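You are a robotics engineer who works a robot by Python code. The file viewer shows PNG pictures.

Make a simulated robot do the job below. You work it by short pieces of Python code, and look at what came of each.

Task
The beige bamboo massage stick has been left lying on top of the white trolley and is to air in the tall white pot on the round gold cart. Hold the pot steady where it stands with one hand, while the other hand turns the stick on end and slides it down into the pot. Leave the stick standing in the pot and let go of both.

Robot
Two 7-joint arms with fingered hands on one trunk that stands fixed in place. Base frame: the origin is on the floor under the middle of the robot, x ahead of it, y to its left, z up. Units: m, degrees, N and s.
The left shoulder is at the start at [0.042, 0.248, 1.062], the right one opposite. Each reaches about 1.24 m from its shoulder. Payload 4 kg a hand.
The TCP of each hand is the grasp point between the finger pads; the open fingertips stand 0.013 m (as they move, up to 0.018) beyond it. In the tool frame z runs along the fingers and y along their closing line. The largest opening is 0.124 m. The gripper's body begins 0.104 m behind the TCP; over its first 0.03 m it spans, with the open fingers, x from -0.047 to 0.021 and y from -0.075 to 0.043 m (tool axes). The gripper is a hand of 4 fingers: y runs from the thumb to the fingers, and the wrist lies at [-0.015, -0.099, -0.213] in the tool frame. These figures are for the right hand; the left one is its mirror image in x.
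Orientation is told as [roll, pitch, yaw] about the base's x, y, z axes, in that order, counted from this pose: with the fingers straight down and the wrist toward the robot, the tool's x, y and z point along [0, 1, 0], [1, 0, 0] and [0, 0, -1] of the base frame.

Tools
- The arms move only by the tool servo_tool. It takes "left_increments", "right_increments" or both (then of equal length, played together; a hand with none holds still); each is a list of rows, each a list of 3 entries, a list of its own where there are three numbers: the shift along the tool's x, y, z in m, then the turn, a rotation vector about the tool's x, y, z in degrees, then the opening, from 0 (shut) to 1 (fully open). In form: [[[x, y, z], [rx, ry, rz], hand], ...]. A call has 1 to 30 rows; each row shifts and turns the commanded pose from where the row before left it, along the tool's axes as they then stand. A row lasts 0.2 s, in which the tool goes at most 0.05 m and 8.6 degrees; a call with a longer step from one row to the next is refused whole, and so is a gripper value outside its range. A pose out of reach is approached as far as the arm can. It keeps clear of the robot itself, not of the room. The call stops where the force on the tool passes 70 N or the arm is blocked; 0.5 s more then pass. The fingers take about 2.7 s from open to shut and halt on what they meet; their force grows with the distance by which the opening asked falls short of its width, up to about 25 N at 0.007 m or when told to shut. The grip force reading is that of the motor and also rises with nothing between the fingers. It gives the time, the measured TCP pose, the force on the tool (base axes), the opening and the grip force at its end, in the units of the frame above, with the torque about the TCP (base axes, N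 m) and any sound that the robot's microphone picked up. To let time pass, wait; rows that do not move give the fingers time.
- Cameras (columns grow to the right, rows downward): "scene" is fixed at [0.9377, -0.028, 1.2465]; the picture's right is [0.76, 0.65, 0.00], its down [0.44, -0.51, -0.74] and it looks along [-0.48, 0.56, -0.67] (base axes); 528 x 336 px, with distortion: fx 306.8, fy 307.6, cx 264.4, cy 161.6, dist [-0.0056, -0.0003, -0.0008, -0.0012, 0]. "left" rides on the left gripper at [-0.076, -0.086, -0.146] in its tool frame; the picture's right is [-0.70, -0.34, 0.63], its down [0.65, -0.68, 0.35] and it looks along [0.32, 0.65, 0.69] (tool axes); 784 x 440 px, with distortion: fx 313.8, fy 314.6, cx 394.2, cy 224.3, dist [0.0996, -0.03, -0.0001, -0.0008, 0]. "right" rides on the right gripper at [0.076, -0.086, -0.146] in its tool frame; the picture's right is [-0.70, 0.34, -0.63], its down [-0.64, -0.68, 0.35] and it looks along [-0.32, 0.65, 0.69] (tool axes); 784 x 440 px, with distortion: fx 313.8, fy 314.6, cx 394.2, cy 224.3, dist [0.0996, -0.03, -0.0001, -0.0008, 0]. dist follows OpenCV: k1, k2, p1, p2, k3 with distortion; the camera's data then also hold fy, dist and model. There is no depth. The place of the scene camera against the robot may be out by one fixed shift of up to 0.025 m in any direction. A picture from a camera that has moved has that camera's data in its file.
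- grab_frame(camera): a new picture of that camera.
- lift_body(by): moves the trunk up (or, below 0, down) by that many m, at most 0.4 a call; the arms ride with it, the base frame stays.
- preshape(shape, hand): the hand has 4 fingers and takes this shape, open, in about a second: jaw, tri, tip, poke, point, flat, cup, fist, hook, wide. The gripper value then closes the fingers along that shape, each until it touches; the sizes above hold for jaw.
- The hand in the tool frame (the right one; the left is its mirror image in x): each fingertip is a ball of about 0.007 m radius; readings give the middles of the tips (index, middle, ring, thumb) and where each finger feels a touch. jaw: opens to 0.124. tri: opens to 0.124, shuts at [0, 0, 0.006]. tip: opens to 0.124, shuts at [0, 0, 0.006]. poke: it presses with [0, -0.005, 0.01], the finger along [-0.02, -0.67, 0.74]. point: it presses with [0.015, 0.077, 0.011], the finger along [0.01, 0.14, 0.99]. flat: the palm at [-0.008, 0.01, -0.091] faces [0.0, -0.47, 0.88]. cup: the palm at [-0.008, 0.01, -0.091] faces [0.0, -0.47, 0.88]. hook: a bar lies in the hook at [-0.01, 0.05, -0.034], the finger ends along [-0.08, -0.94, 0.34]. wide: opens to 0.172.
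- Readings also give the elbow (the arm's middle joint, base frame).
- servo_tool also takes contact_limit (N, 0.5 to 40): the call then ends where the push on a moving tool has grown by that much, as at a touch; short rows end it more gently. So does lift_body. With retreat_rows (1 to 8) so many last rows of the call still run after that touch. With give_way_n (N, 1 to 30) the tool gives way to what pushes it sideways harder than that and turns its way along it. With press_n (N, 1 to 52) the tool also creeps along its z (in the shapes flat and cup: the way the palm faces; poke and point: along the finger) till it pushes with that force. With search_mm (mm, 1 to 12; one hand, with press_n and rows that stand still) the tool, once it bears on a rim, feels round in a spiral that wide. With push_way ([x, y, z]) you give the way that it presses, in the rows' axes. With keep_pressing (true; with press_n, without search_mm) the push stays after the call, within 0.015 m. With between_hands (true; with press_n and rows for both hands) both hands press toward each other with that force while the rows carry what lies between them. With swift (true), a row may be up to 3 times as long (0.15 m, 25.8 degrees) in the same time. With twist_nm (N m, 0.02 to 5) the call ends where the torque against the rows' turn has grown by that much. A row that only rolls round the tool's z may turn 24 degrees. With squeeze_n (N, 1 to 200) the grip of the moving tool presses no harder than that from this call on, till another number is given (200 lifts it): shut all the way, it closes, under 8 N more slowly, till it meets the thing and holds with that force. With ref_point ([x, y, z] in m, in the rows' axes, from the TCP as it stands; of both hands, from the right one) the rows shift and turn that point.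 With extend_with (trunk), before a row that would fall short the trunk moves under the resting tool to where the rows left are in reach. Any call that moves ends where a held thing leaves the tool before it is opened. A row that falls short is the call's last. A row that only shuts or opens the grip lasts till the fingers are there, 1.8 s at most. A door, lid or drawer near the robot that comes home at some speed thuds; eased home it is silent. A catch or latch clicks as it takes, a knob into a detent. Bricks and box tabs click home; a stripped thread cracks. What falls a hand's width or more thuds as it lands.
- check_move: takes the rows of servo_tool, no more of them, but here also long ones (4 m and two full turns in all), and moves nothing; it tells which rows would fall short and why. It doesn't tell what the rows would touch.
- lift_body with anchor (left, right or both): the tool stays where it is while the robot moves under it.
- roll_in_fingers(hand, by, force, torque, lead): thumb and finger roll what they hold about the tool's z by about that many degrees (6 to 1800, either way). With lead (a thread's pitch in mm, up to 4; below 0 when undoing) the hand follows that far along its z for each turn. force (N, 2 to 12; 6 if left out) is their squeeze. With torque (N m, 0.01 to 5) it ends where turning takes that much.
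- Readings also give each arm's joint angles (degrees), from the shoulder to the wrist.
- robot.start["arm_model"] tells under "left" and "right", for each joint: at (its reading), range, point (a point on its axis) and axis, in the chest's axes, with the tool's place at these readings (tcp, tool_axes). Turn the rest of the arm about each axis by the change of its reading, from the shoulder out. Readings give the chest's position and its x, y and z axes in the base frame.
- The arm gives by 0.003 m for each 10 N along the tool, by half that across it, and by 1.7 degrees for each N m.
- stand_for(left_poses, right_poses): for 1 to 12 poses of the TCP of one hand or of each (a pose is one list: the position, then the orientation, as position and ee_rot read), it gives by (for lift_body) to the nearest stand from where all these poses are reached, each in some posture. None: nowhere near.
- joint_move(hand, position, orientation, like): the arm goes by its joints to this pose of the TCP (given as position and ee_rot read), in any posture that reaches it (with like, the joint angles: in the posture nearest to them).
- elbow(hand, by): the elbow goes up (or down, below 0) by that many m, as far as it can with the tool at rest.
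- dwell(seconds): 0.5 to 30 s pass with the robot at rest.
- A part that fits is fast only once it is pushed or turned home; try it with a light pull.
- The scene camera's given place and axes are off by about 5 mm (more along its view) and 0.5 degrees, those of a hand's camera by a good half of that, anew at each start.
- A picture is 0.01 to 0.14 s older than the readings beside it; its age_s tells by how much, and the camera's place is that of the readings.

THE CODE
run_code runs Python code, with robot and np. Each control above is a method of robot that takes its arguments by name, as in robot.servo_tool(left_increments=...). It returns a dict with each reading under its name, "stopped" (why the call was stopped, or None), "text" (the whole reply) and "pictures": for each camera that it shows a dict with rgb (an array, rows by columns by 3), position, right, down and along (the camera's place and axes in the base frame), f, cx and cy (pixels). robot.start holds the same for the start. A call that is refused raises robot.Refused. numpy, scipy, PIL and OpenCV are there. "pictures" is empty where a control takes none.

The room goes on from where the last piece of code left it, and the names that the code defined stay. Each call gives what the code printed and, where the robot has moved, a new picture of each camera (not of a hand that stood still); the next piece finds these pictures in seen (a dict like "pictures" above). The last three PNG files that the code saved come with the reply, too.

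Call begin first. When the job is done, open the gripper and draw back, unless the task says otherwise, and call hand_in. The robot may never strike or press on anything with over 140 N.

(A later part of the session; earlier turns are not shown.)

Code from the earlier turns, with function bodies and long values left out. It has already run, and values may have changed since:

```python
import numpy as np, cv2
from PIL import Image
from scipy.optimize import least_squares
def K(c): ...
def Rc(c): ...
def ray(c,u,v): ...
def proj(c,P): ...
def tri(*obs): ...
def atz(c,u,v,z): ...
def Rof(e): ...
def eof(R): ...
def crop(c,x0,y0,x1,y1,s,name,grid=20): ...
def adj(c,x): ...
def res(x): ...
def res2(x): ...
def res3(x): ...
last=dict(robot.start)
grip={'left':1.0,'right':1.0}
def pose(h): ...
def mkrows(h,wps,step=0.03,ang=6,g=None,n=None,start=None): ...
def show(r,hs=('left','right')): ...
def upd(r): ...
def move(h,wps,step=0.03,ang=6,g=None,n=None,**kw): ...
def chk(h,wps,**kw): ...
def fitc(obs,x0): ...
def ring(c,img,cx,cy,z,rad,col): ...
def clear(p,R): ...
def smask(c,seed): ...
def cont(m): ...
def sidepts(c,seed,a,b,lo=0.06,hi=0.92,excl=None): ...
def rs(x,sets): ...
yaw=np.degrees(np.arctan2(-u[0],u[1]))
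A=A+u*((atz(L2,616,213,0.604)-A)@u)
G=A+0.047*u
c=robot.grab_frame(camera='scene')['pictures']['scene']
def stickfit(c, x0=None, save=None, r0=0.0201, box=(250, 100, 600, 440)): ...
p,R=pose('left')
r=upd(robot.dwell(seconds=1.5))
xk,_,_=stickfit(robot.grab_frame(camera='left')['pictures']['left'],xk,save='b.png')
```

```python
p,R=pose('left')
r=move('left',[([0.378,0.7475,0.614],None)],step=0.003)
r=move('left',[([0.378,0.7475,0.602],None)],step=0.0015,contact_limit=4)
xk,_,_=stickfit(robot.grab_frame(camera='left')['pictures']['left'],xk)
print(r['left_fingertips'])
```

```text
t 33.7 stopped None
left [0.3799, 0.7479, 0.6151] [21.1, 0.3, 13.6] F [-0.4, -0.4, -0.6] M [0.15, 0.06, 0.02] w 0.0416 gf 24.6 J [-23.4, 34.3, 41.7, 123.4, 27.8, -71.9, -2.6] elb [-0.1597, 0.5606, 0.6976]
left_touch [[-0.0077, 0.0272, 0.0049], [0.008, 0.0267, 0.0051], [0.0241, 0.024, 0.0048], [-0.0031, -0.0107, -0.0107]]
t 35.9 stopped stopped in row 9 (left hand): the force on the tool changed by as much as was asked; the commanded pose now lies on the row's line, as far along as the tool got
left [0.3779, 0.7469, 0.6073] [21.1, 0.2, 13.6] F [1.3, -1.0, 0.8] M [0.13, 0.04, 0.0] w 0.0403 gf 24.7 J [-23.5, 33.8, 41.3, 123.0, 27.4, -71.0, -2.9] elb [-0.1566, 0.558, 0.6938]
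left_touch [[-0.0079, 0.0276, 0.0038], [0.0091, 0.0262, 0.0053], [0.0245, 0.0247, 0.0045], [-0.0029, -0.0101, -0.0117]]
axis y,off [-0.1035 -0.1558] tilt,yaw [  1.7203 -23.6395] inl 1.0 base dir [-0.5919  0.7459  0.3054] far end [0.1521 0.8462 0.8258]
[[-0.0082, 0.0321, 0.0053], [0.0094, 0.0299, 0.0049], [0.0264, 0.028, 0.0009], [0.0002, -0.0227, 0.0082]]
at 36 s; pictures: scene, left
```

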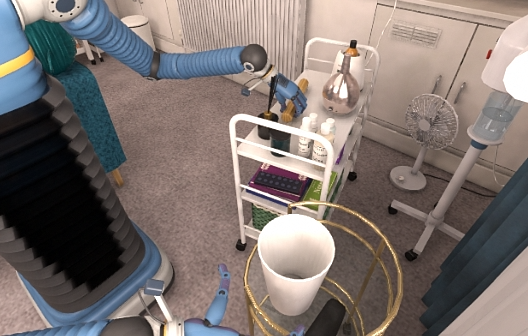

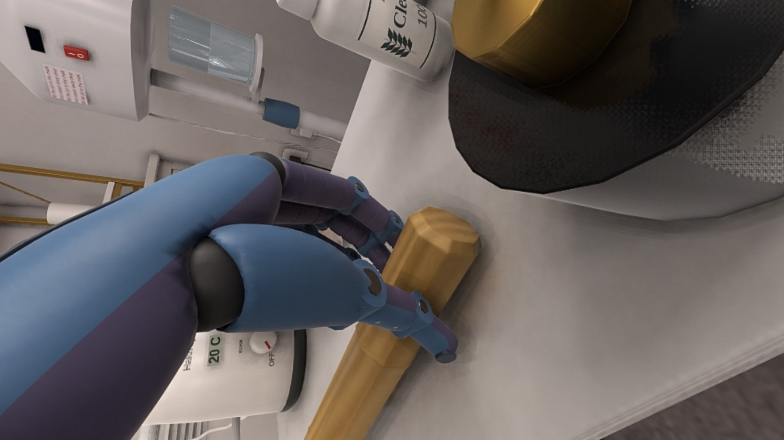

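```python
rows=[[[0,0,0],[0,0,0],g] for g in [0.28,0.32,0.36,0.40,0.45,0.5,0.55,0.6,0.6]]
r=upd(robot.servo_tool(left_increments=rows));grip['left']=0.6;show(r,('left',))
r=move('left',[([0.372,0.76,0.66],[10,0,16])],step=0.01)
L3=robot.grab_frame(camera='left')['pictures']['left']
r=upd(robot.preshape(shape='tri',hand='left'));grip['left']=1.0;show(r,('left',));print(r['left_fingertips'])
```

```text
t 38.5 stopped None
left [0.378, 0.747, 0.6071] [21.0, 0.2, 13.7] F [0.1, -0.2, -0.1] M [-0.02, 0.0, 0.02] w 0.0738 gf 0.1 J [-23.5, 33.8, 41.4, 123.0, 27.6, -71.1, -2.8] elb [-0.1566, 0.558, 0.6938]
t 40.4 stopped None
left [0.371, 0.7603, 0.6598] [10.1, 0.1, 16.0] F [0.5, -0.7, -0.3] M [0.03, -0.01, -0.02] w 0.0739 gf 0.0 J [-22.3, 35.9, 49.7, 121.9, 42.1, -77.0, -2.0] elb [-0.1467, 0.5753, 0.7031]
t 41.3 stopped None
left [0.371, 0.7602, 0.6599] [10.1, 0.1, 16.0] F [0.4, -0.2, 0.0] M [0.01, -0.02, -0.02] w 0.1165 gf 0.1 J [-22.3, 35.9, 49.7, 121.9, 42.0, -77.0, -2.0] elb [-0.1471, 0.575, 0.7019]
[[-0.0079, 0.068, 0.0049], [0.009, 0.068, 0.0053], [0.0242, -0.0111, -0.0603], [-0.0005, -0.0683, 0.0019]]
at 41 s; pictures: scene, left
```

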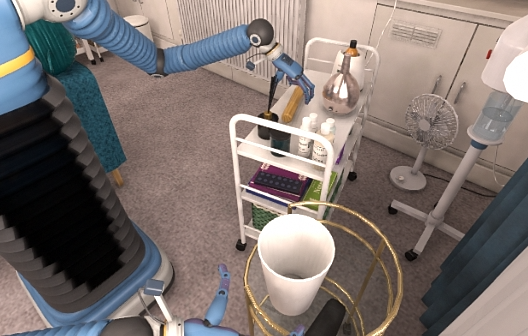

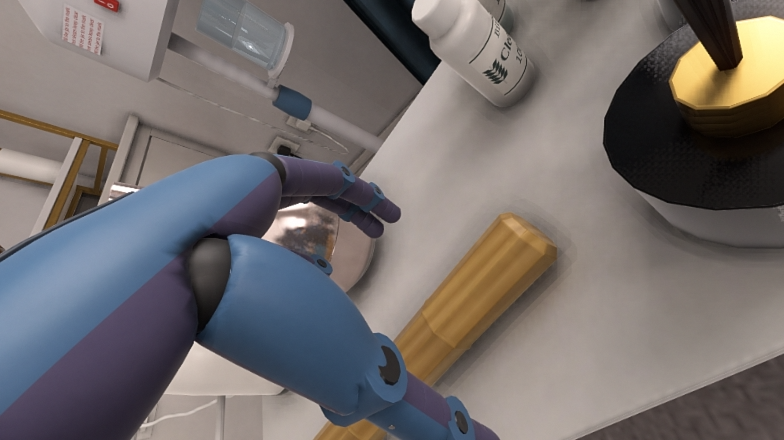

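```python
L4=seen['left']
def hmask_excl(c):
    hsv=cv2.cvtColor(c['rgb'],cv2.COLOR_RGB2HSV)
    hand=((hsv[...,0]>95)&(hsv[...,0]<145)&(hsv[...,1]>50)).astype(np.uint8);hand=cv2.dilate(hand,np.ones((9,9),np.uint8))
    return lambda u,v: hand[v,u]>0 or v>436
Bq=np.array([0.31,0.97,0.604])
s3=sidepts(L3,[(500,270),(345,432)],A,Bq,excl=hmask_excl(L3));s4=sidepts(L4,[(500,270),(345,432)],A,Bq,excl=hmask_excl(L4))
f=least_squares(lambda x:rs([x[0],x[1],0.6045,x[2]],[s3,s4]),[0.388,0.31,0.02],loss='soft_l1',f_scale=0.001);print(f.x,len(s3),len(s4),np.sqrt(np.mean(f.fun**2)))
u=np.array([f.x[1]-f.x[0],0.27,0]);u/=np.linalg.norm(u);yaw=np.degrees(np.arctan2(-u[0],u[1]));print(yaw)
A=np.array([f.x[0],0.705,0.6045]);e=atz(L4,532,233,0.6045);A=A+u*((e-A)@u);print(A,e)
v=np.array([u[1],-u[0],0])
G=A+0.034*u-0.006*v
print(clear(G,Rof([0,0,yaw])))
r=move('left',[(G+[0,0,0.035],[0,0,yaw])],step=0.01,g=0.6)
r=move('left',[(G+[0,0,0.004],[0,0,yaw])],step=0.005,contact_limit=3)
print(r['left_fingertips'])
```

```text
[0.3985 0.2892 0.02  ] 130 114 0.0002538330814768986
22.036791394679437
[0.3985 0.7051 0.6045] [0.3972 0.7046 0.6045]
(np.float64(0.037), 0, 'reed')
t 44.7 stopped None
left [0.3825, 0.7332, 0.6391] [0.0, 0.1, 22.0] F [0.1, -0.7, 0.2] M [-0.03, -0.01, -0.03] w 0.0778 gf 4.0 J [-19.1, 32.7, 48.7, 121.0, 44.2, -78.2, 4.5] elb [-0.1345, 0.5519, 0.6749]
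t 46.5 stopped None
left [0.3785, 0.7347, 0.6079] [0.0, 0.1, 22.0] F [0.0, 0.2, 0.1] M [0.02, -0.02, -0.02] w 0.0731 gf 0.1 J [-19.5, 31.0, 47.3, 119.2, 43.0, -75.2, 3.0] elb [-0.1381, 0.5399, 0.6703]
[[-0.0095, 0.0441, 0.0048], [0.009, 0.0451, 0.0058], [0.0247, -0.0105, -0.0663], [0.0007, -0.0442, 0.005]]
at 47 s; pictures: scene, left
```

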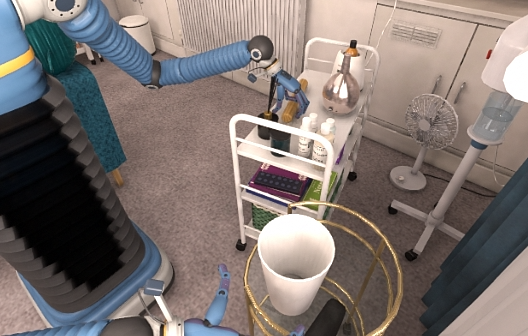

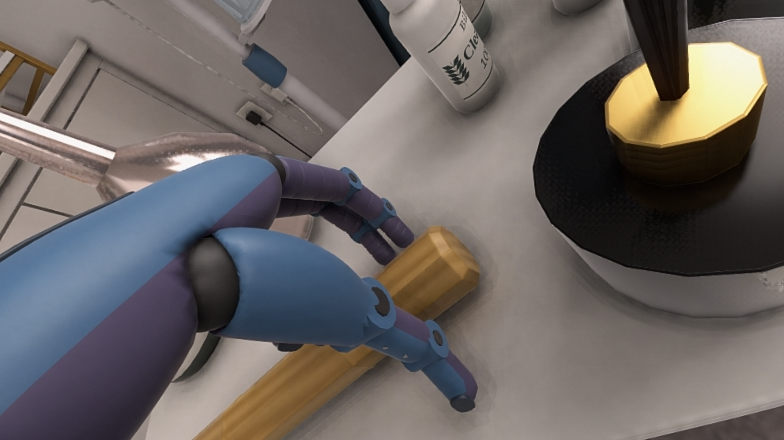

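```python
r=move('left',[(pose('left')[0],None)],g=0.48,n=3)
r=move('left',[(G+[0,0,-0.007],[0,0,yaw])],step=0.0015,contact_limit=2.5)
p,R=pose('left')
r=move('left',[([G[0],G[1],max(p[2]+0.0012,0.6002)],[0,0,yaw])],n=2)
r=upd(robot.dwell(seconds=2));F0=np.array(r['left_force']);show(r,('left',))
r=upd(robot.servo_tool(left_increments=[[[0,0,0],[0,0,0],0.0]]*4));grip['left']=0.0
show(r,('left',));print(r['left_fingertips'])
```

```text
t 47.7 stopped None
left [0.3785, 0.7346, 0.608] [0.0, 0.1, 22.0] F [0.9, -0.8, 1.0] M [-0.02, 0.01, -0.02] w 0.0602 gf 0.0 J [-19.5, 31.0, 47.3, 119.2, 43.0, -75.2, 3.0] elb [-0.1381, 0.5399, 0.6703]
t 49.7 stopped None
left [0.3793, 0.7348, 0.5979] [0.0, 0.1, 22.0] F [-0.1, 0.2, 1.3] M [0.03, -0.02, 0.0] w 0.0601 gf 0.0 J [-19.4, 30.5, 46.6, 118.5, 42.5, -74.2, 2.6] elb [-0.1393, 0.5358, 0.6684]
left_touch [None, None, None, [0.0003, -0.0367, 0.0129]]
t 50.3 stopped None
left [0.3816, 0.7345, 0.6007] [0.0, 0.1, 22.0] F [0.0, -0.4, -0.5] M [-0.03, 0.0, 0.02] w 0.0601 gf 0.0 J [-19.3, 30.7, 46.6, 118.6, 42.5, -74.4, 2.8] elb [-0.1389, 0.5352, 0.6675]
t 52.3 stopped None
left [0.3815, 0.7345, 0.6007] [0.0, 0.1, 22.0] F [0.3, 0.3, 0.0] M [-0.01, 0.04, 0.02] w 0.0601 gf 0.1 J [-19.3, 30.7, 46.6, 118.6, 42.5, -74.4, 2.8] elb [-0.1389, 0.5352, 0.6675]
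t 54.1 stopped None
left [0.3817, 0.7348, 0.6016] [0.1, 0.0, 21.9] F [-0.1, 0.3, 2.9] M [0.02, -0.02, -0.01] w 0.0468 gf 24.6 J [-19.3, 30.8, 46.6, 118.7, 42.5, -74.4, 2.8] elb [-0.1389, 0.5352, 0.6675]
left_touch [[-0.0093, 0.0282, 0.0048], [0.0097, 0.0282, 0.0049], None, [-0.003, -0.0099, -0.0133]]
[[-0.0091, 0.0314, 0.0056], [0.0088, 0.0321, 0.0051], [0.0238, -0.0085, -0.079], [-0.0005, -0.023, 0.0092]]
at 54 s; pictures: scene, left
```

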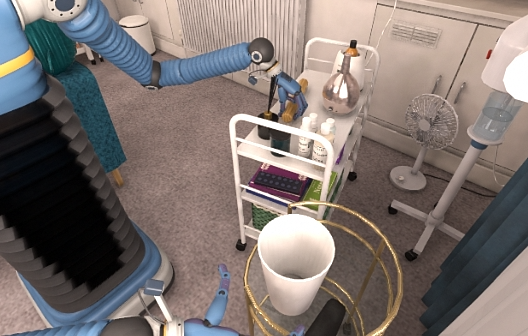

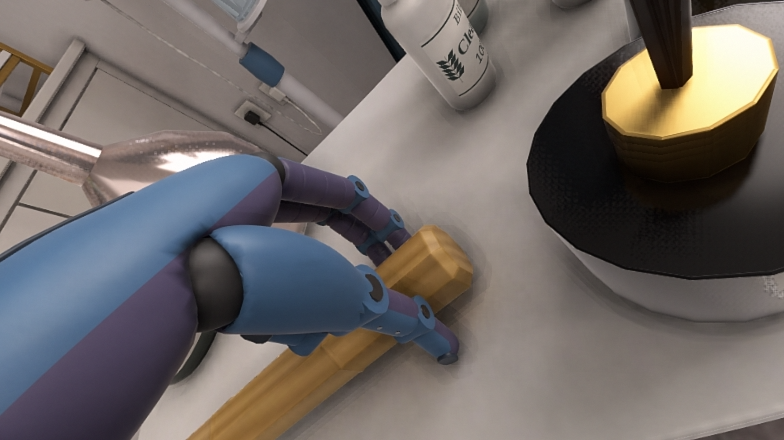

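```python
r=move('right',[([0.7625,0.205,0.648],[78,0,0])],step=0.005,contact_limit=2.5)
if not r['stopped']:
    r=move('right',[([0.7625,0.252,0.637],[78,0,0])],step=0.004,contact_limit=2.5)
show(r,('left',))
c=robot.grab_frame(camera='scene')['pictures']['scene'];crop(c,200,190,380,336,6,'a.png',10)
```

```text
t 56.5 stopped None
right [0.7628, 0.2064, 0.6486] [78.1, 0.0, 0.1] F [0.0, 0.3, 0.0] M [-0.02, 0.02, -0.01] w 0.171 gf 0.0 J [37.4, 12.1, -45.3, 88.8, 50.1, -21.5, 61.3] elb [0.3108, -0.3316, 0.6208]
left_touch [[-0.0085, 0.0285, 0.006], [0.008, 0.0282, 0.0046], None, [-0.0032, -0.0093, -0.0127]]
t 59.5 stopped None
right [0.763, 0.2511, 0.6352] [78.1, 0.0, 0.0] F [-0.3, -0.3, -0.2] M [0.01, -0.01, 0.03] w 0.171 gf 0.0 J [37.4, 7.5, -45.6, 85.0, 47.4, -20.8, 60.8] elb [0.3082, -0.2878, 0.617]
left_touch [[-0.009, 0.0281, 0.0048], [0.0095, 0.0277, 0.005], None, [-0.0029, -0.0102, -0.0133]]
right_touch [None, None, None, [0.0064, -0.0447, -0.0464]]
t 59.5 stopped None
left [0.3818, 0.735, 0.6018] [0.1, 0.0, 22.1] F [0.3, -0.2, 2.7] M [0.0, -0.04, 0.03] w 0.0456 gf 25.0 J [-19.3, 30.7, 46.6, 118.8, 42.5, -74.5, 2.9] elb [-0.1389, 0.5352, 0.6675]
left_touch [[-0.009, 0.0281, 0.0048], [0.0095, 0.0277, 0.005], None, [-0.0029, -0.0102, -0.0133]]
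right_touch [None, None, None, [0.0064, -0.0447, -0.0464]]
at 59 s; pictures: scene, right, a.png
```

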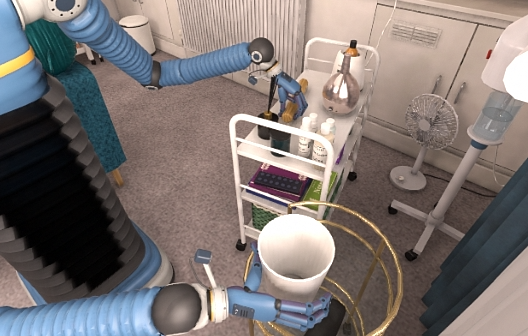

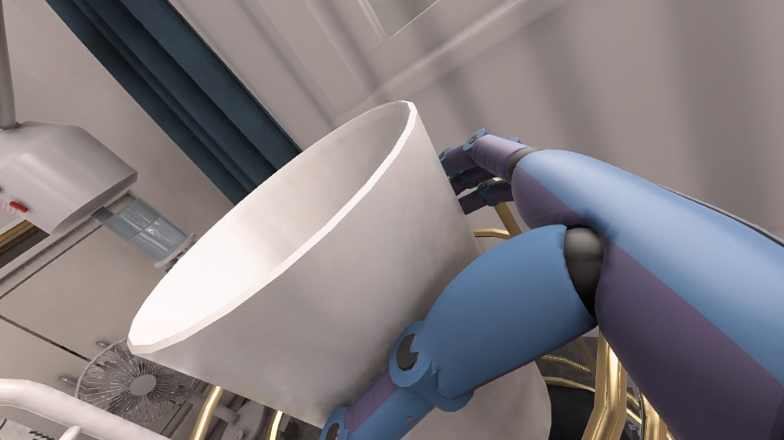

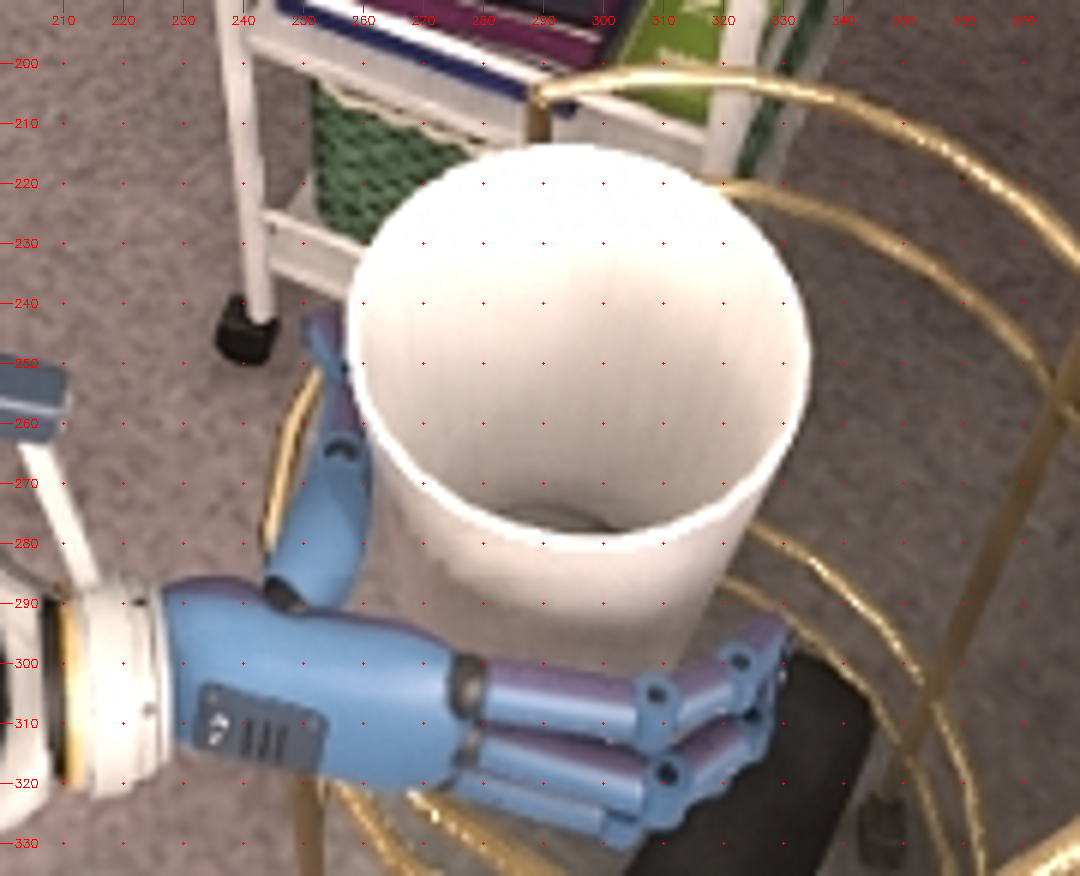

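```python
r=move('right',[([0.754,0.251,0.636],[78,0,0])],step=0.003,contact_limit=2.5)
r=move('right',[([0.752,0.259,0.635],[78,0,0])],step=0.002,contact_limit=2.0)
for g in [0.96,0.92]:
    r=upd(robot.servo_tool(right_increments=[[[0,0,0],[0,0,0],g]]*2,squeeze_n=6));grip['right']=g
    show(r,('right',));print(r['right_fingertips'])
c=robot.grab_frame(camera='scene')['pictures']['scene'];crop(c,200,190,380,336,6,'a.png',10)
```

```text
t 60.8 stopped None
right [0.7533, 0.2491, 0.6375] [78.1, 0.0, 0.0] F [0.7, 0.2, 0.1] M [0.01, -0.03, -0.04] w 0.1717 gf 0.1 J [36.1, 7.3, -44.8, 86.4, 45.8, -21.7, 61.3] elb [0.306, -0.2885, 0.6115]
left_touch [[-0.0099, 0.0277, 0.0052], [0.0092, 0.0283, 0.0051], None, [-0.0035, -0.0103, -0.013]]
t 62.3 stopped None
right [0.7519, 0.2603, 0.635] [77.7, -0.2, 0.2] F [0.1, -0.4, 0.0] M [0.0, 0.05, -0.01] w 0.1717 gf 0.0 J [36.0, 6.3, -44.8, 85.8, 44.6, -21.8, 61.2] elb [0.3048, -0.2747, 0.6094]
left_touch [[-0.0098, 0.0282, 0.0052], [0.0089, 0.0281, 0.0054], None, [-0.0021, -0.0103, -0.0137]]
right_touch [None, None, None, [0.0073, -0.0352, -0.0551]]
t 63.5 stopped None
right [0.7524, 0.2605, 0.6349] [77.7, -0.2, 0.1] F [-1.6, -0.3, 0.5] M [-0.02, -0.03, 0.0] w 0.1647 gf 0.1 J [36.0, 6.2, -44.8, 85.7, 44.6, -21.7, 61.2] elb [0.3033, -0.2778, 0.6102]
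left_touch [[-0.0099, 0.028, 0.0053], [0.0093, 0.0281, 0.0051], None, [-0.0032, -0.0107, -0.0136]]
right_touch [None, None, None, [0.0074, -0.0348, -0.0554]]
[[0.0076, 0.0894, -0.0093], [-0.0094, 0.0896, -0.0093], [-0.0257, 0.0904, -0.0141], [-0.0001, -0.0904, -0.013]]
t 64.8 stopped None
right [0.7521, 0.261, 0.6342] [77.8, -0.4, 0.2] F [1.0, -1.8, -0.3] M [-0.03, -0.03, -0.04] w 0.1564 gf 1.9 J [35.9, 6.2, -44.7, 85.7, 44.5, -21.7, 61.2] elb [0.3021, -0.2772, 0.6101]
left_touch [[-0.0088, 0.0288, 0.0059], [0.0086, 0.029, 0.0062], None, [-0.0025, -0.0084, -0.0125]]
right_touch [[0.0084, 0.0798, -0.0124], None, [-0.0242, 0.0763, -0.0044], [0.0072, -0.0337, -0.0555]]
[[0.0088, 0.0848, -0.0055], [-0.0098, 0.0853, -0.0074], [-0.0251, 0.0819, -0.0065], [0.0003, -0.0835, -0.0069]]
at 65 s; pictures: scene, right, left, a.png
```

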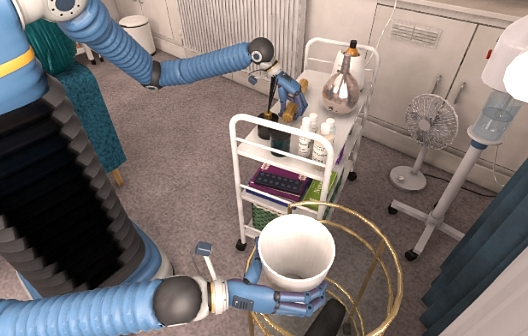

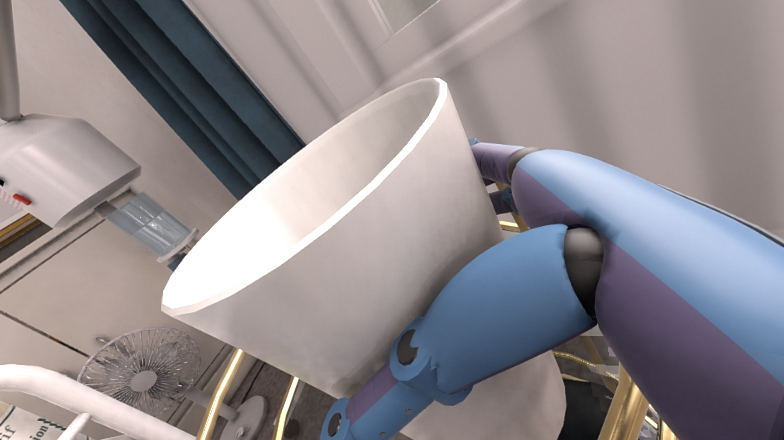

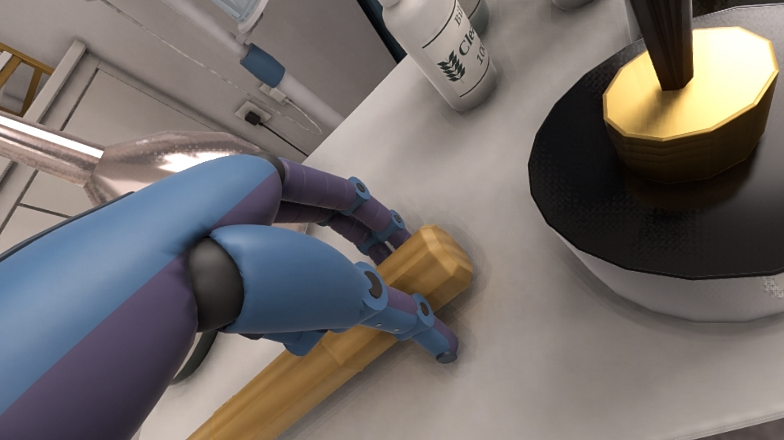

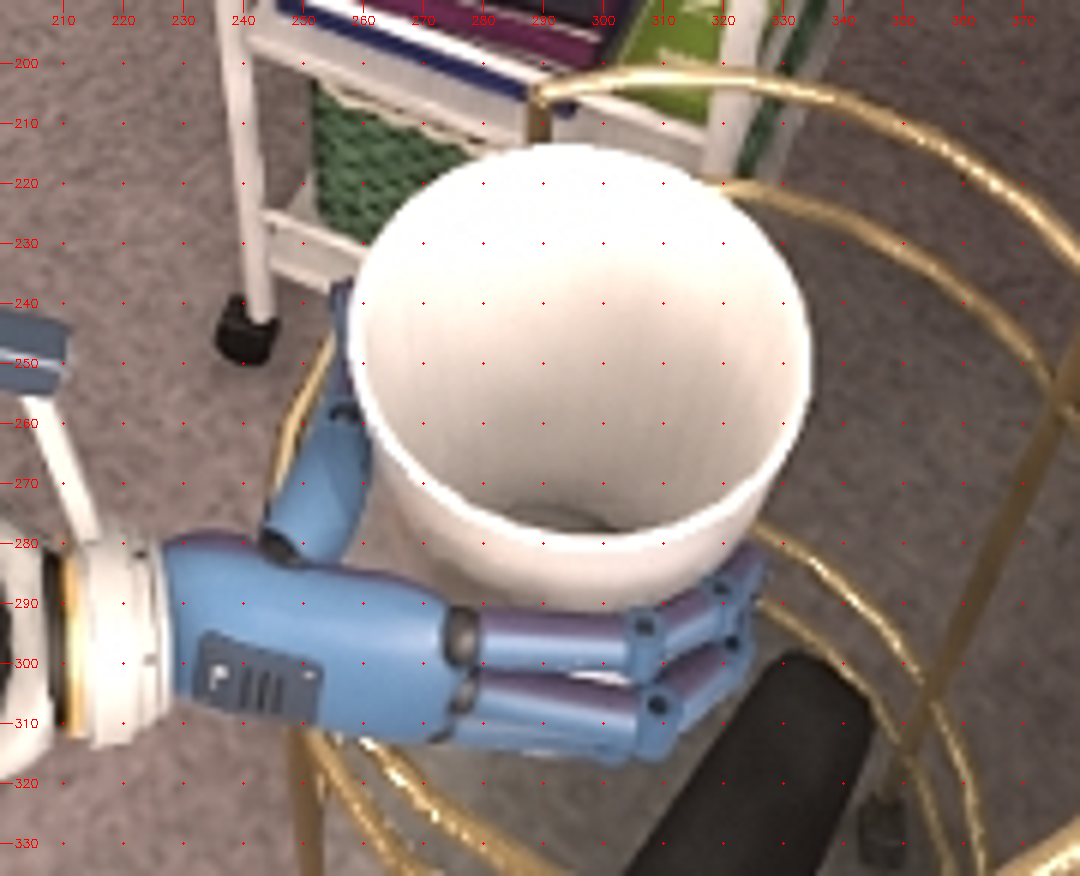

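```python
r=upd(robot.servo_tool(right_increments=[[[0,0,0],[0,0,0],0.0]]*4,squeeze_n=6));grip['right']=0.0
show(r);print(r['right_fingertips'])
r=upd(robot.dwell(seconds=1.5));show(r,('right',))
c=robot.grab_frame(camera='scene')['pictures']['scene'];crop(c,200,190,380,336,6,'a.png',10)
```

```text
t 65.9 stopped None
left [0.3819, 0.7348, 0.6032] [0.0, 0.0, 22.0] F [-0.6, -0.5, 4.4] M [0.01, -0.08, 0.0] w 0.0415 gf 25.0 J [-19.3, 30.8, 46.7, 118.8, 42.6, -74.4, 2.8] elb [-0.1389, 0.5352, 0.6675]
right [0.7522, 0.2614, 0.6342] [77.8, -0.4, 0.2] F [0.8, -0.2, -0.4] M [0.03, -0.05, 0.0] w 0.1542 gf 6.8 J [36.0, 6.2, -44.8, 85.7, 44.6, -21.6, 61.1] elb [0.3022, -0.2783, 0.6096]
left_touch [[-0.0097, 0.028, 0.0057], [0.0088, 0.029, 0.0059], None, [-0.0035, -0.0089, -0.0122]]
right_touch [[0.0086, 0.0796, -0.0112], [-0.0097, 0.0767, -0.0056], [-0.0234, 0.0756, -0.0042], [0.0067, -0.0345, -0.0552]]
[[0.0083, 0.0834, -0.0056], [-0.0084, 0.0829, -0.0056], [-0.025, 0.0812, -0.0063], [0.0007, -0.082, -0.0061]]
t 67.4 stopped None
right [0.7522, 0.2614, 0.6342] [77.8, -0.4, 0.2] F [1.3, -0.6, -0.3] M [-0.02, -0.07, 0.0] w 0.1539 gf 6.4 J [36.0, 6.2, -44.8, 85.7, 44.5, -21.7, 61.2] elb [0.3022, -0.2783, 0.6096]
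left_touch [[-0.0088, 0.0287, 0.0063], [0.009, 0.0289, 0.0062], None, [-0.0026, -0.0097, -0.0128]]
right_touch [[0.0086, 0.0789, -0.0102], [-0.0096, 0.0773, -0.006], None, [0.0071, -0.0346, -0.0565]]
at 67 s; pictures: scene, a.png
```

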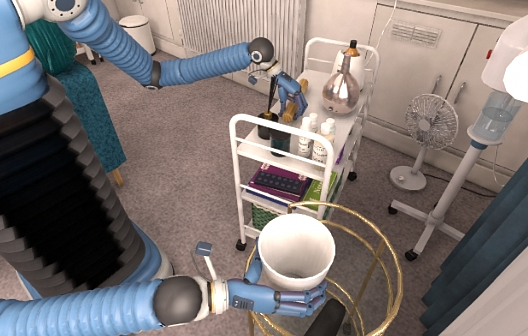

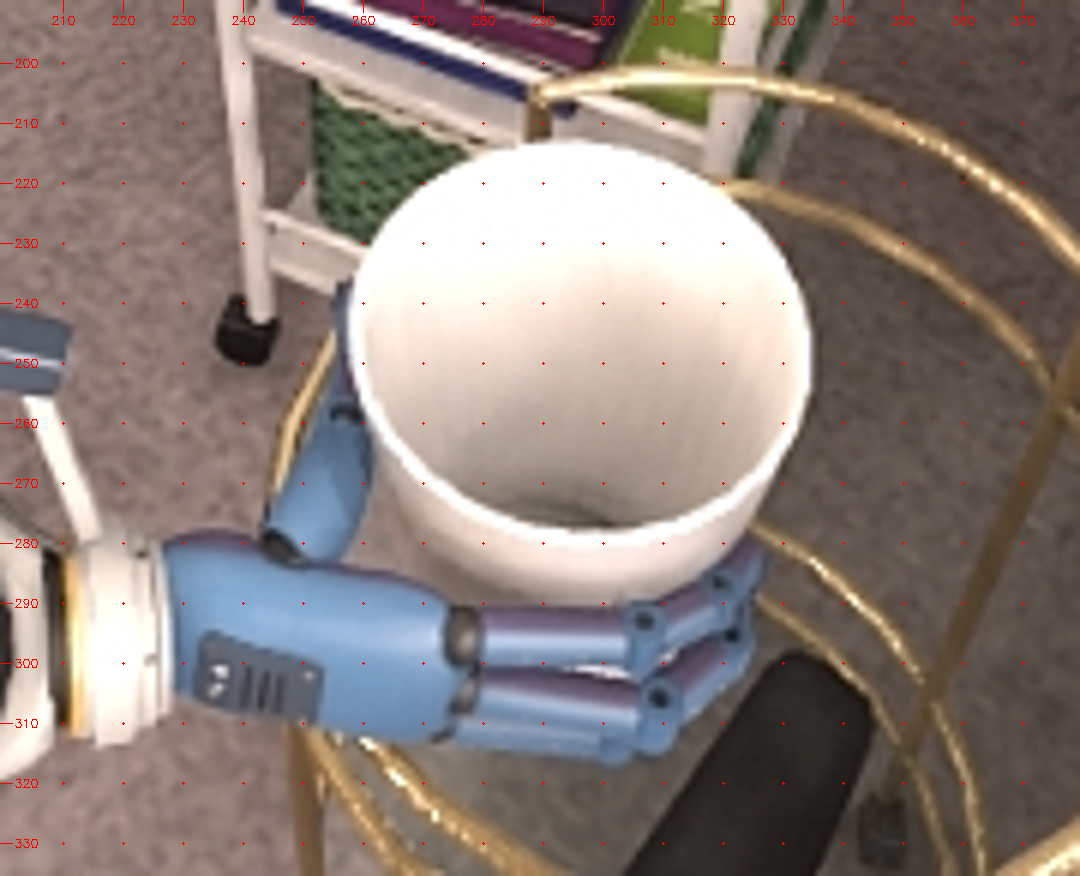

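```python
def stickfit(c=None,x0=None,save=None,r0=0.020,box=(150,100,784,440),s=0.034):
    c=c or robot.grab_frame(camera='left')['pictures']['left']
    p,R=pose('left')
    hsv=cv2.cvtColor(c['rgb'],cv2.COLOR_RGB2HSV)
    m=((hsv[...,0]>10)&(hsv[...,0]<25)&(hsv[...,1]>95)&(hsv[...,2]>40)).astype(np.uint8)
    m=cv2.morphologyEx(m,cv2.MORPH_OPEN,np.ones((3,3),np.uint8))
    hand=((hsv[...,0]>95)&(hsv[...,0]<145)&(hsv[...,1]>50)).astype(np.uint8);hand=cv2.dilate(hand,np.ones((9,9),np.uint8))
    def ax(x):
        d=np.array([np.cos(x[2])*np.cos(x[3]),np.sin(x[3]),np.sin(x[2])*np.cos(x[3])]);e=np.array([-np.sin(x[2]),0,np.cos(x[2])])
        return np.array([0,x[0],0])+x[1]*e,d
    pts=[q for q in cont(m) if not hand[q[1],q[0]] and 2<q[1]<437 and 2<q[0]<781][::2]
    rays=[(R.T@(o-p),R.T@d) for o,d in (ray(c,*q) for q in pts)]
    O=np.array([a for a,b in rays]);D=np.array([b for a,b in rays])
    def geo(x):
        a,d=ax(x);n=np.cross(D,d);nn=np.linalg.norm(n,axis=1);n=n/nn[:,None]
        t=(np.cross(O-a,D)*(-n)).sum(1)/nn
        return np.abs(((O-a)*n).sum(1))-r0,t
    x=np.array(x0,float)
    for gate,sc in [(0.035,0.003),(0.008,0.001),(0.004,0.0006)]:
        e,t=geo(x);sel=(abs(e)<gate)&(t>-s+0.012)&(t<0.23)
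        x=least_squares(lambda x:np.r_[geo(x)[0][sel],(x[0]-0.009)*1.0,(x[1]+0.002)*0.5],x,loss='soft_l1',f_scale=sc).x
    a,d=ax(x);e,t=geo(x)
    print('axis y,off',x[:2],'tilt,yaw',np.degrees(x[2:]),'n',sel.sum(),'rms',round(float(np.sqrt(np.mean(e[sel]**2))),4),'base dir',R@d,'far end',p+R@(a+(0.282-s)*d))
    if save:
        im=c['rgb'].copy()
        for q,k in zip(pts,sel): cv2.circle(im,tuple(int(v) for v in q),1,(0,255,0) if k else (255,0,0),-1)
        for t in np.linspace(-s,0.282-s,15):
            uv=proj(c,p+R@(a+t*d))[0];cv2.circle(im,(int(uv[0]),int(uv[1])),2,(255,255,0),-1)
        Image.fromarray(im).resize((1176,660)).save(save)
    return x,a,d
xk,a_,d_=stickfit(None,[0.009,-0.003,0,0],save='a.png');print(last['left_fingertips'])
p,R=pose('left');Ls=0.248
def arc(th): 
    t=np.radians(th);return Ls*((1-np.cos(t))*u+np.sin(t)*np.array([0,0,1]))+0.02*(np.sin(t)*u+(np.cos(t)-1)*np.array([0,0,1]))
Pst=p.copy()
r=move('left',[(Pst+arc(t),None) for t in [3,6,9]],step=0.005)
r=upd(robot.dwell(seconds=0.8));show(r,('left',));print(r['left_fingertips'])
xk,a_,d_=stickfit(None,xk,save='b.png')
```

```text
axis y,off [ 0.0055 -0.0012] tilt,yaw [0.8922 0.6747] n 128 rms 0.0003 base dir [-0.3636  0.9314 -0.0156] far end [0.2968 0.9679 0.6006]
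[[-0.0095, 0.0331, 0.0059], [0.0097, 0.0328, 0.0058], [0.0241, -0.0062, -0.0795], [0.0, -0.0227, 0.0081]]
t 69.8 stopped None
left [0.3782, 0.7425, 0.6383] [-0.1, -0.2, 22.3] F [0.0, -0.4, -2.0] M [-0.14, -0.03, -0.02] w 0.0345 gf 24.1 J [-19.5, 32.6, 49.5, 120.5, 44.8, -77.7, 4.0] elb [-0.1376, 0.5492, 0.6783]
left_touch [[-0.0088, 0.0274, 0.0052], [0.0092, 0.027, 0.0057], None, [-0.0025, -0.0089, -0.0113]]
right_touch [[0.0096, 0.0792, -0.0099], [-0.0087, 0.0755, -0.0042], None, [0.0066, -0.0351, -0.0558]]
t 70.6 stopped None
left [0.3782, 0.7424, 0.6384] [-0.1, -0.2, 22.3] F [0.3, 0.6, -2.0] M [-0.07, -0.01, 0.01] w 0.0351 gf 25.1 J [-19.4, 32.6, 49.5, 120.5, 44.7, -77.7, 4.1] elb [-0.1376, 0.5492, 0.6783]
left_touch [[-0.0084, 0.0264, 0.0053], [0.0088, 0.0262, 0.0059], None, [-0.0024, -0.0083, -0.0118]]
right_touch [[0.0087, 0.0787, -0.0108], [-0.0086, 0.0762, -0.0052], None, [0.007, -0.0344, -0.0563]]
[[-0.009, 0.0307, 0.0057], [0.0088, 0.0301, 0.0067], [0.0241, -0.0062, -0.0795], [-0.0011, -0.022, 0.0084]]
axis y,off [0.0042 0.0033] tilt,yaw [ 7.2708 -3.9491] n 118 rms 0.0002 base dir [-0.4387  0.8894 -0.1282] far end [0.2735 0.9642 0.6033]
at 71 s; pictures: scene, left, a.png, b.png
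```

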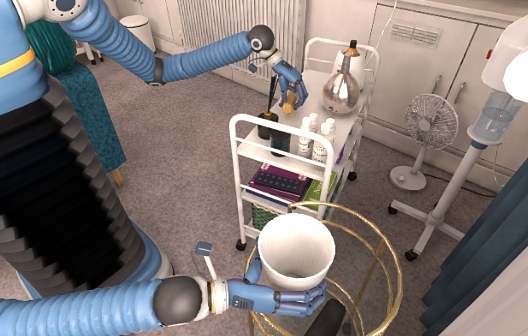

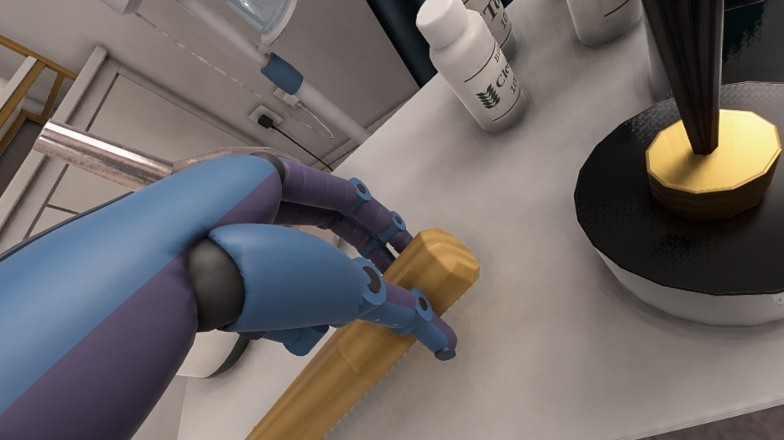

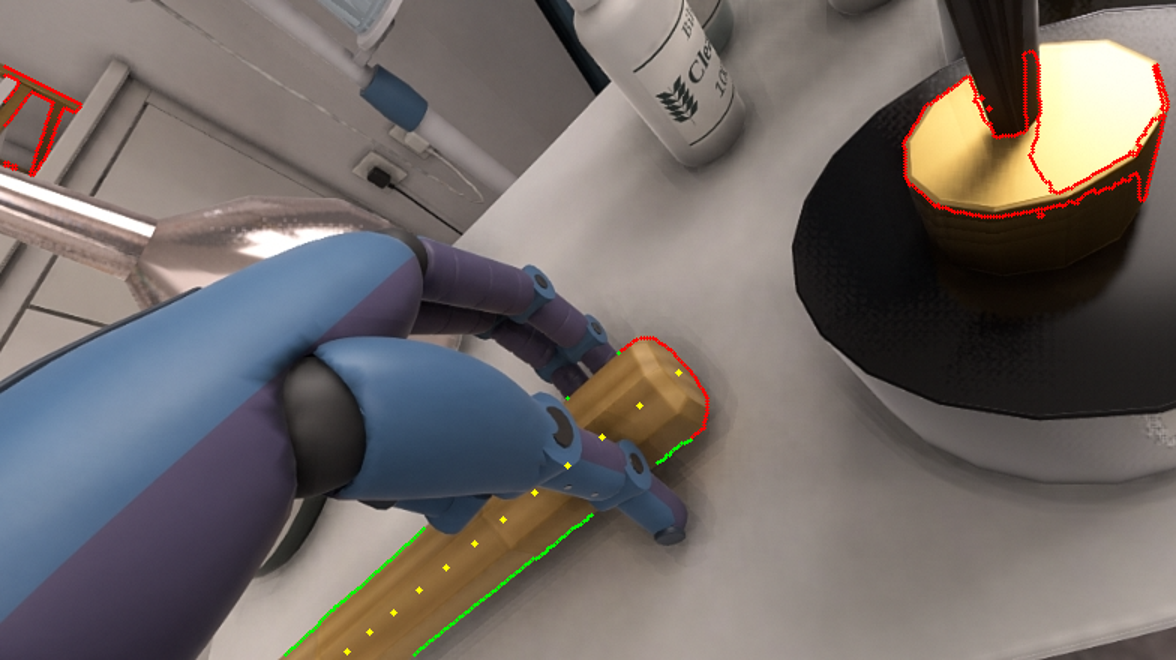

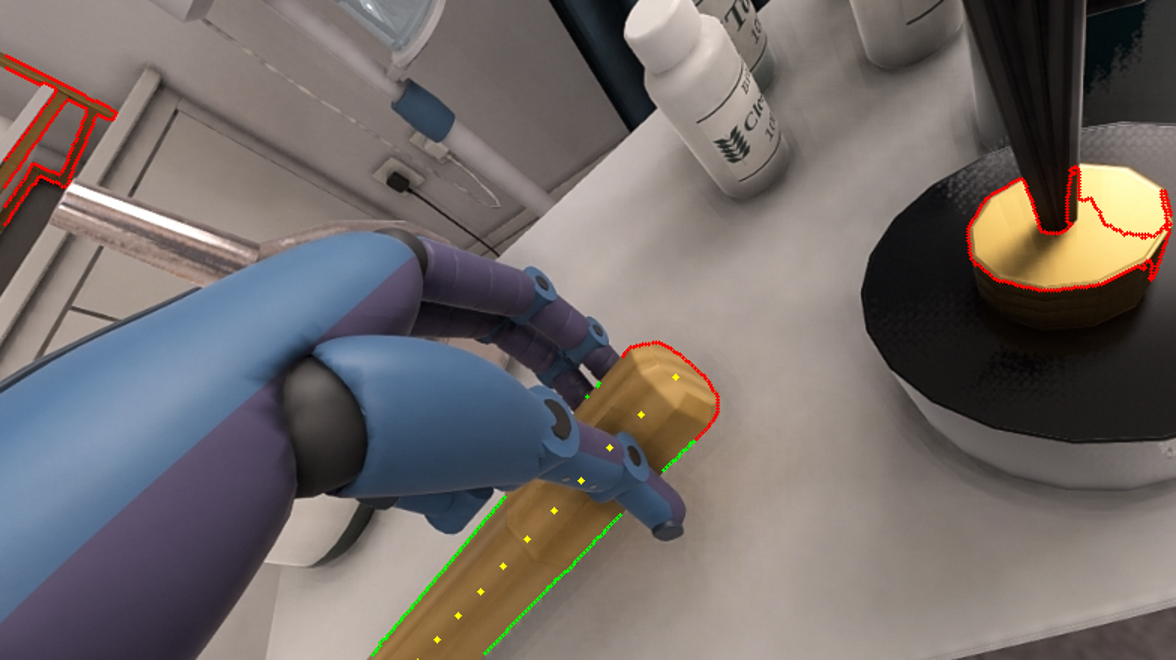

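```python
r=move('left',[(Pst+arc(t)+[0,0,0.004],None) for t in [5,2]],step=0.006)
r=move('left',[(Pst+[0,0,-0.001],None)],step=0.002,contact_limit=4)
xk,a_,d_=stickfit(None,xk);print(r['left_fingertips'])
```

```text
t 71.8 stopped None
left [0.3807, 0.7345, 0.6168] [0.1, -0.2, 22.3] F [-0.6, 0.3, -1.7] M [0.03, 0.01, 0.07] w 0.0352 gf 25.1 J [-19.4, 31.3, 47.5, 119.9, 42.8, -75.9, 4.0] elb [-0.1394, 0.5416, 0.6718]
left_touch [[-0.0088, 0.0268, 0.0052], [0.0085, 0.026, 0.0058], None, [-0.003, -0.0091, -0.0107]]
right_touch [[0.0082, 0.0789, -0.0096], [-0.0097, 0.0761, -0.0047], None, [0.0078, -0.0339, -0.0562]]
t 73.7 stopped stopped in row 7 (left hand): the force on the tool changed by as much as was asked; the commanded pose now lies on the row's line, as far along as the tool got
left [0.3827, 0.7337, 0.6082] [-0.1, -0.2, 22.2] F [0.5, -0.8, 0.3] M [0.14, 0.08, 0.12] w 0.0349 gf 24.9 J [-19.3, 31.1, 47.0, 119.3, 42.7, -74.9, 3.5] elb [-0.139, 0.5388, 0.6695]
left_touch [[-0.0082, 0.0266, 0.0055], [0.0099, 0.0264, 0.005], None, [-0.0019, -0.0103, -0.0116]]
right_touch [[0.009, 0.0789, -0.0093], [-0.0087, 0.0767, -0.0056], None, [0.0069, -0.0341, -0.0559]]
axis y,off [ 0.0023 -0.0008] tilt,yaw [ 1.5453 -1.2465] n 117 rms 0.0002 base dir [-0.3976  0.9171 -0.0288] far end [0.2862 0.962  0.6019]
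[[-0.0078, 0.0315, 0.0065], [0.0098, 0.0307, 0.0068], [0.0241, -0.0062, -0.0795], [0.0001, -0.0223, 0.0082]]
at 74 s; pictures: scene, left
```

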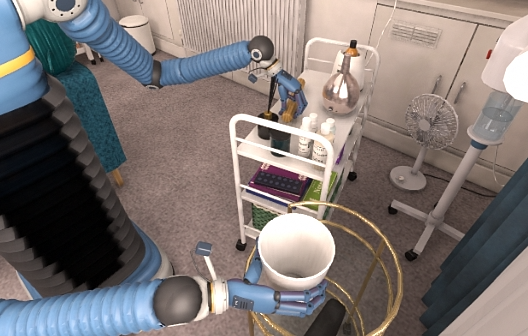

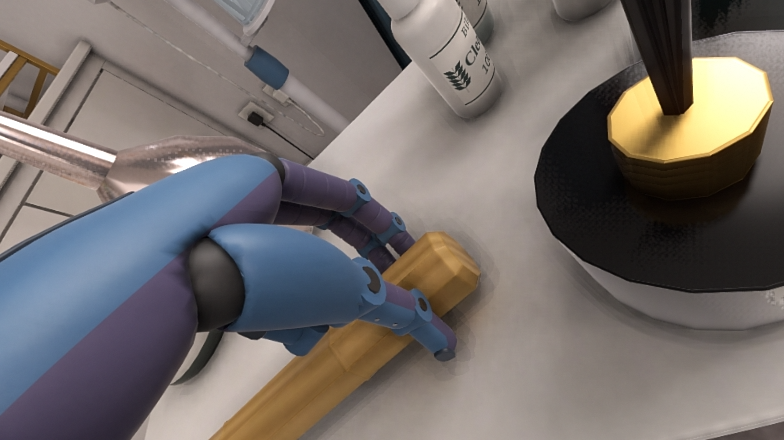

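```python
rows=[[[0,0,0],[0,0,0],g] for g in [0.26,0.30,0.34,0.38,0.42,0.46,0.5,0.55,0.6,0.6]]
r=upd(robot.servo_tool(left_increments=rows));grip['left']=0.6;show(r,('left',))
p,R=pose('left')
r=move('left',[(p+[0,0,0.05],None),([0.335,0.835,0.70],[0,0,23])],step=0.015)
r=upd(robot.preshape(shape='jaw',hand='left'));grip['left']=1.0
r=move('left',[(pose('left')[0],None)],g=0.55,n=7);show(r,('right',))
```

```text
t 76.9 stopped None
left [0.3826, 0.7337, 0.6081] [-0.1, -0.1, 22.2] F [0.1, 0.0, 0.2] M [-0.03, -0.02, 0.01] w 0.0731 gf 0.0 J [-19.3, 31.1, 47.0, 119.3, 42.8, -75.0, 3.5] elb [-0.139, 0.5388, 0.6695]
right_touch [[0.0086, 0.0782, -0.0087], [-0.0092, 0.0755, -0.0047], None, [0.0066, -0.0343, -0.0555]]
t 79.7 stopped None
left [0.3332, 0.8362, 0.7003] [0.0, 0.2, 23.1] F [1.0, 0.0, 0.6] M [0.0, -0.01, 0.01] w 0.0731 gf 0.0 J [-21.6, 37.6, 61.0, 113.8, 54.0, -81.1, -2.8] elb [-0.1423, 0.5914, 0.7138]
right_touch [[0.0082, 0.079, -0.0094], [-0.0092, 0.0758, -0.0051], None, [0.0074, -0.0339, -0.0563]]
t 83.5 stopped None
left [0.3335, 0.8357, 0.7003] [0.0, 0.2, 23.1] F [0.1, -0.1, 0.6] M [0.01, 0.0, 0.04] w 0.0689 gf 0.1 J [-21.6, 37.6, 60.9, 113.9, 53.9, -81.1, -2.7] elb [-0.1423, 0.5914, 0.7138]
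right_touch [[0.0093, 0.0784, -0.0094], [-0.0088, 0.0762, -0.0049], None, [0.0072, -0.0335, -0.056]]
t 83.5 stopped None
right [0.7522, 0.2612, 0.6341] [77.8, -0.4, 0.2] F [0.5, -0.9, -0.3] M [0.01, -0.04, -0.02] w 0.1518 gf 6.4 J [36.0, 6.3, -44.8, 85.8, 44.7, -21.6, 61.1] elb [0.3025, -0.2823, 0.6127]
right_touch [[0.0093, 0.0784, -0.0094], [-0.0088, 0.0762, -0.0049], None, [0.0072, -0.0335, -0.056]]
at 84 s; pictures: scene, left
```

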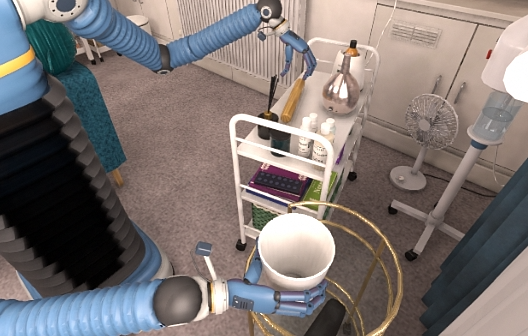

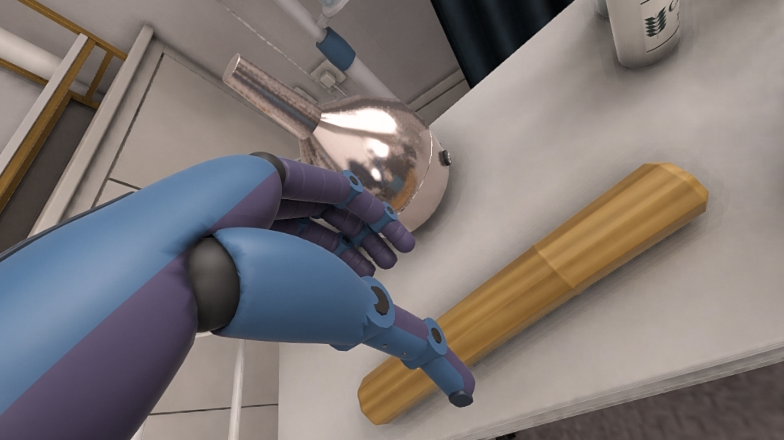

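```python
L5=seen['left']
s5=sidepts(L5,[(600,235),(385,395)],A,np.array([0.285,0.965,0.6045]),excl=hmask_excl(L5))
f=least_squares(lambda x:rs([x[0],x[1],0.6045,x[2]],[s5]),[0.398,0.285,0.02],loss='soft_l1',f_scale=0.001);print(f.x,len(s5),np.sqrt(np.mean(f.fun**2)))
u=np.array([f.x[1]-f.x[0],0.27,0]);u/=np.linalg.norm(u);yaw=np.degrees(np.arctan2(-u[0],u[1]));print(yaw)
v=np.array([u[1],-u[0],0]);A0=np.array([f.x[0],0.705,0.6045])
# ends: extreme outline rays against a chamfered cylinder
pts=cont(smask(L5,[(600,235),(385,395)]))
def hull(t0,t1):
    an=np.linspace(0,2*np.pi,40);Q=[]
    for t,rr in [(t0,0.016),(t0+0.005,0.02),(t1-0.005,0.02),(t1,0.016)]:
        Q.append(A0+t*u+rr*(np.outer(np.cos(an),v)+np.outer(np.sin(an),[0,0,1])))
    return cv2.convexHull(proj(L5,np.vstack(Q)).astype(np.float32))
ep=[q for q in pts if q[0]>655 or q[0]<385 and q[1]>380]
f2=least_squares(lambda x:[cv2.pointPolygonTest(hull(*x),(float(q[0]),float(q[1])),True) for q in ep],[0,0.28],diff_step=None,x_scale=0.01,jac=lambda x:np.array([(np.array([cv2.pointPolygonTest(hull(*(x+dx)),(float(q[0]),float(q[1])),True)-cv2.pointPolygonTest(hull(*(x-dx)),(float(q[0]),float(q[1])),True) for q in ep]))/0.001 for dx in np.eye(2)*0.0005]).T)
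print(f2.x,f2.x[1]-f2.x[0],np.std(f2.fun))
C=A0+u*f2.x.mean();print(C)
G=C-0.004*u-0.006*v
r=move('left',[(G+[0,0,0.03],[0,0,yaw])],step=0.015)
r=move('left',[(G+[0,0,0.004],[0,0,yaw])],step=0.005,contact_limit=3,g=0.5)
r=move('left',[(G+[0,0,-0.008],[0,0,yaw])],step=0.0015,contact_limit=3)
```

```text
[0.3939 0.2741 0.0202] 219 0.00020218345560647018
23.917111840371415
[-0.0064  0.2764] 0.2828416635875542 0.6842729510453661
[0.3391 0.8284 0.6045]
t 84.9 stopped None
left [0.3359, 0.8211, 0.6341] [0.2, -0.2, 23.6] F [0.4, 0.3, 0.4] M [-0.01, -0.01, -0.02] w 0.0689 gf 0.1 J [-21.4, 33.3, 56.2, 113.0, 49.9, -75.4, -3.8] elb [-0.1533, 0.5575, 0.6925]
right_touch [[0.0092, 0.0789, -0.0089], [-0.0089, 0.0757, -0.0036], None, [0.0071, -0.0342, -0.056]]
t 86.5 stopped None
left [0.3373, 0.8224, 0.6079] [-0.2, -0.2, 24.1] F [-0.4, -0.6, -0.4] M [0.01, 0.01, 0.02] w 0.0626 gf 0.1 J [-21.1, 32.1, 54.9, 111.3, 49.1, -73.3, -4.6] elb [-0.1523, 0.5489, 0.6842]
right_touch [[0.0089, 0.0774, -0.0092], [-0.0087, 0.0757, -0.0043], None, [0.0066, -0.0337, -0.0559]]
t 88.5 stopped None
left [0.3346, 0.8241, 0.5967] [0.2, 0.1, 24.1] F [0.8, -0.8, 1.8] M [0.03, -0.02, 0.03] w 0.0626 gf 0.0 J [-21.2, 31.7, 54.3, 110.8, 48.4, -72.4, -5.1] elb [-0.1554, 0.5452, 0.6807]
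left_touch [[-0.0118, 0.0384, 0.013], None, None, [0.0001, -0.0392, 0.0139]]
right_touch [[0.0095, 0.0784, -0.0097], [-0.0088, 0.0758, -0.0042], None, [0.0065, -0.034, -0.0555]]
at 88 s; pictures: scene, left
```

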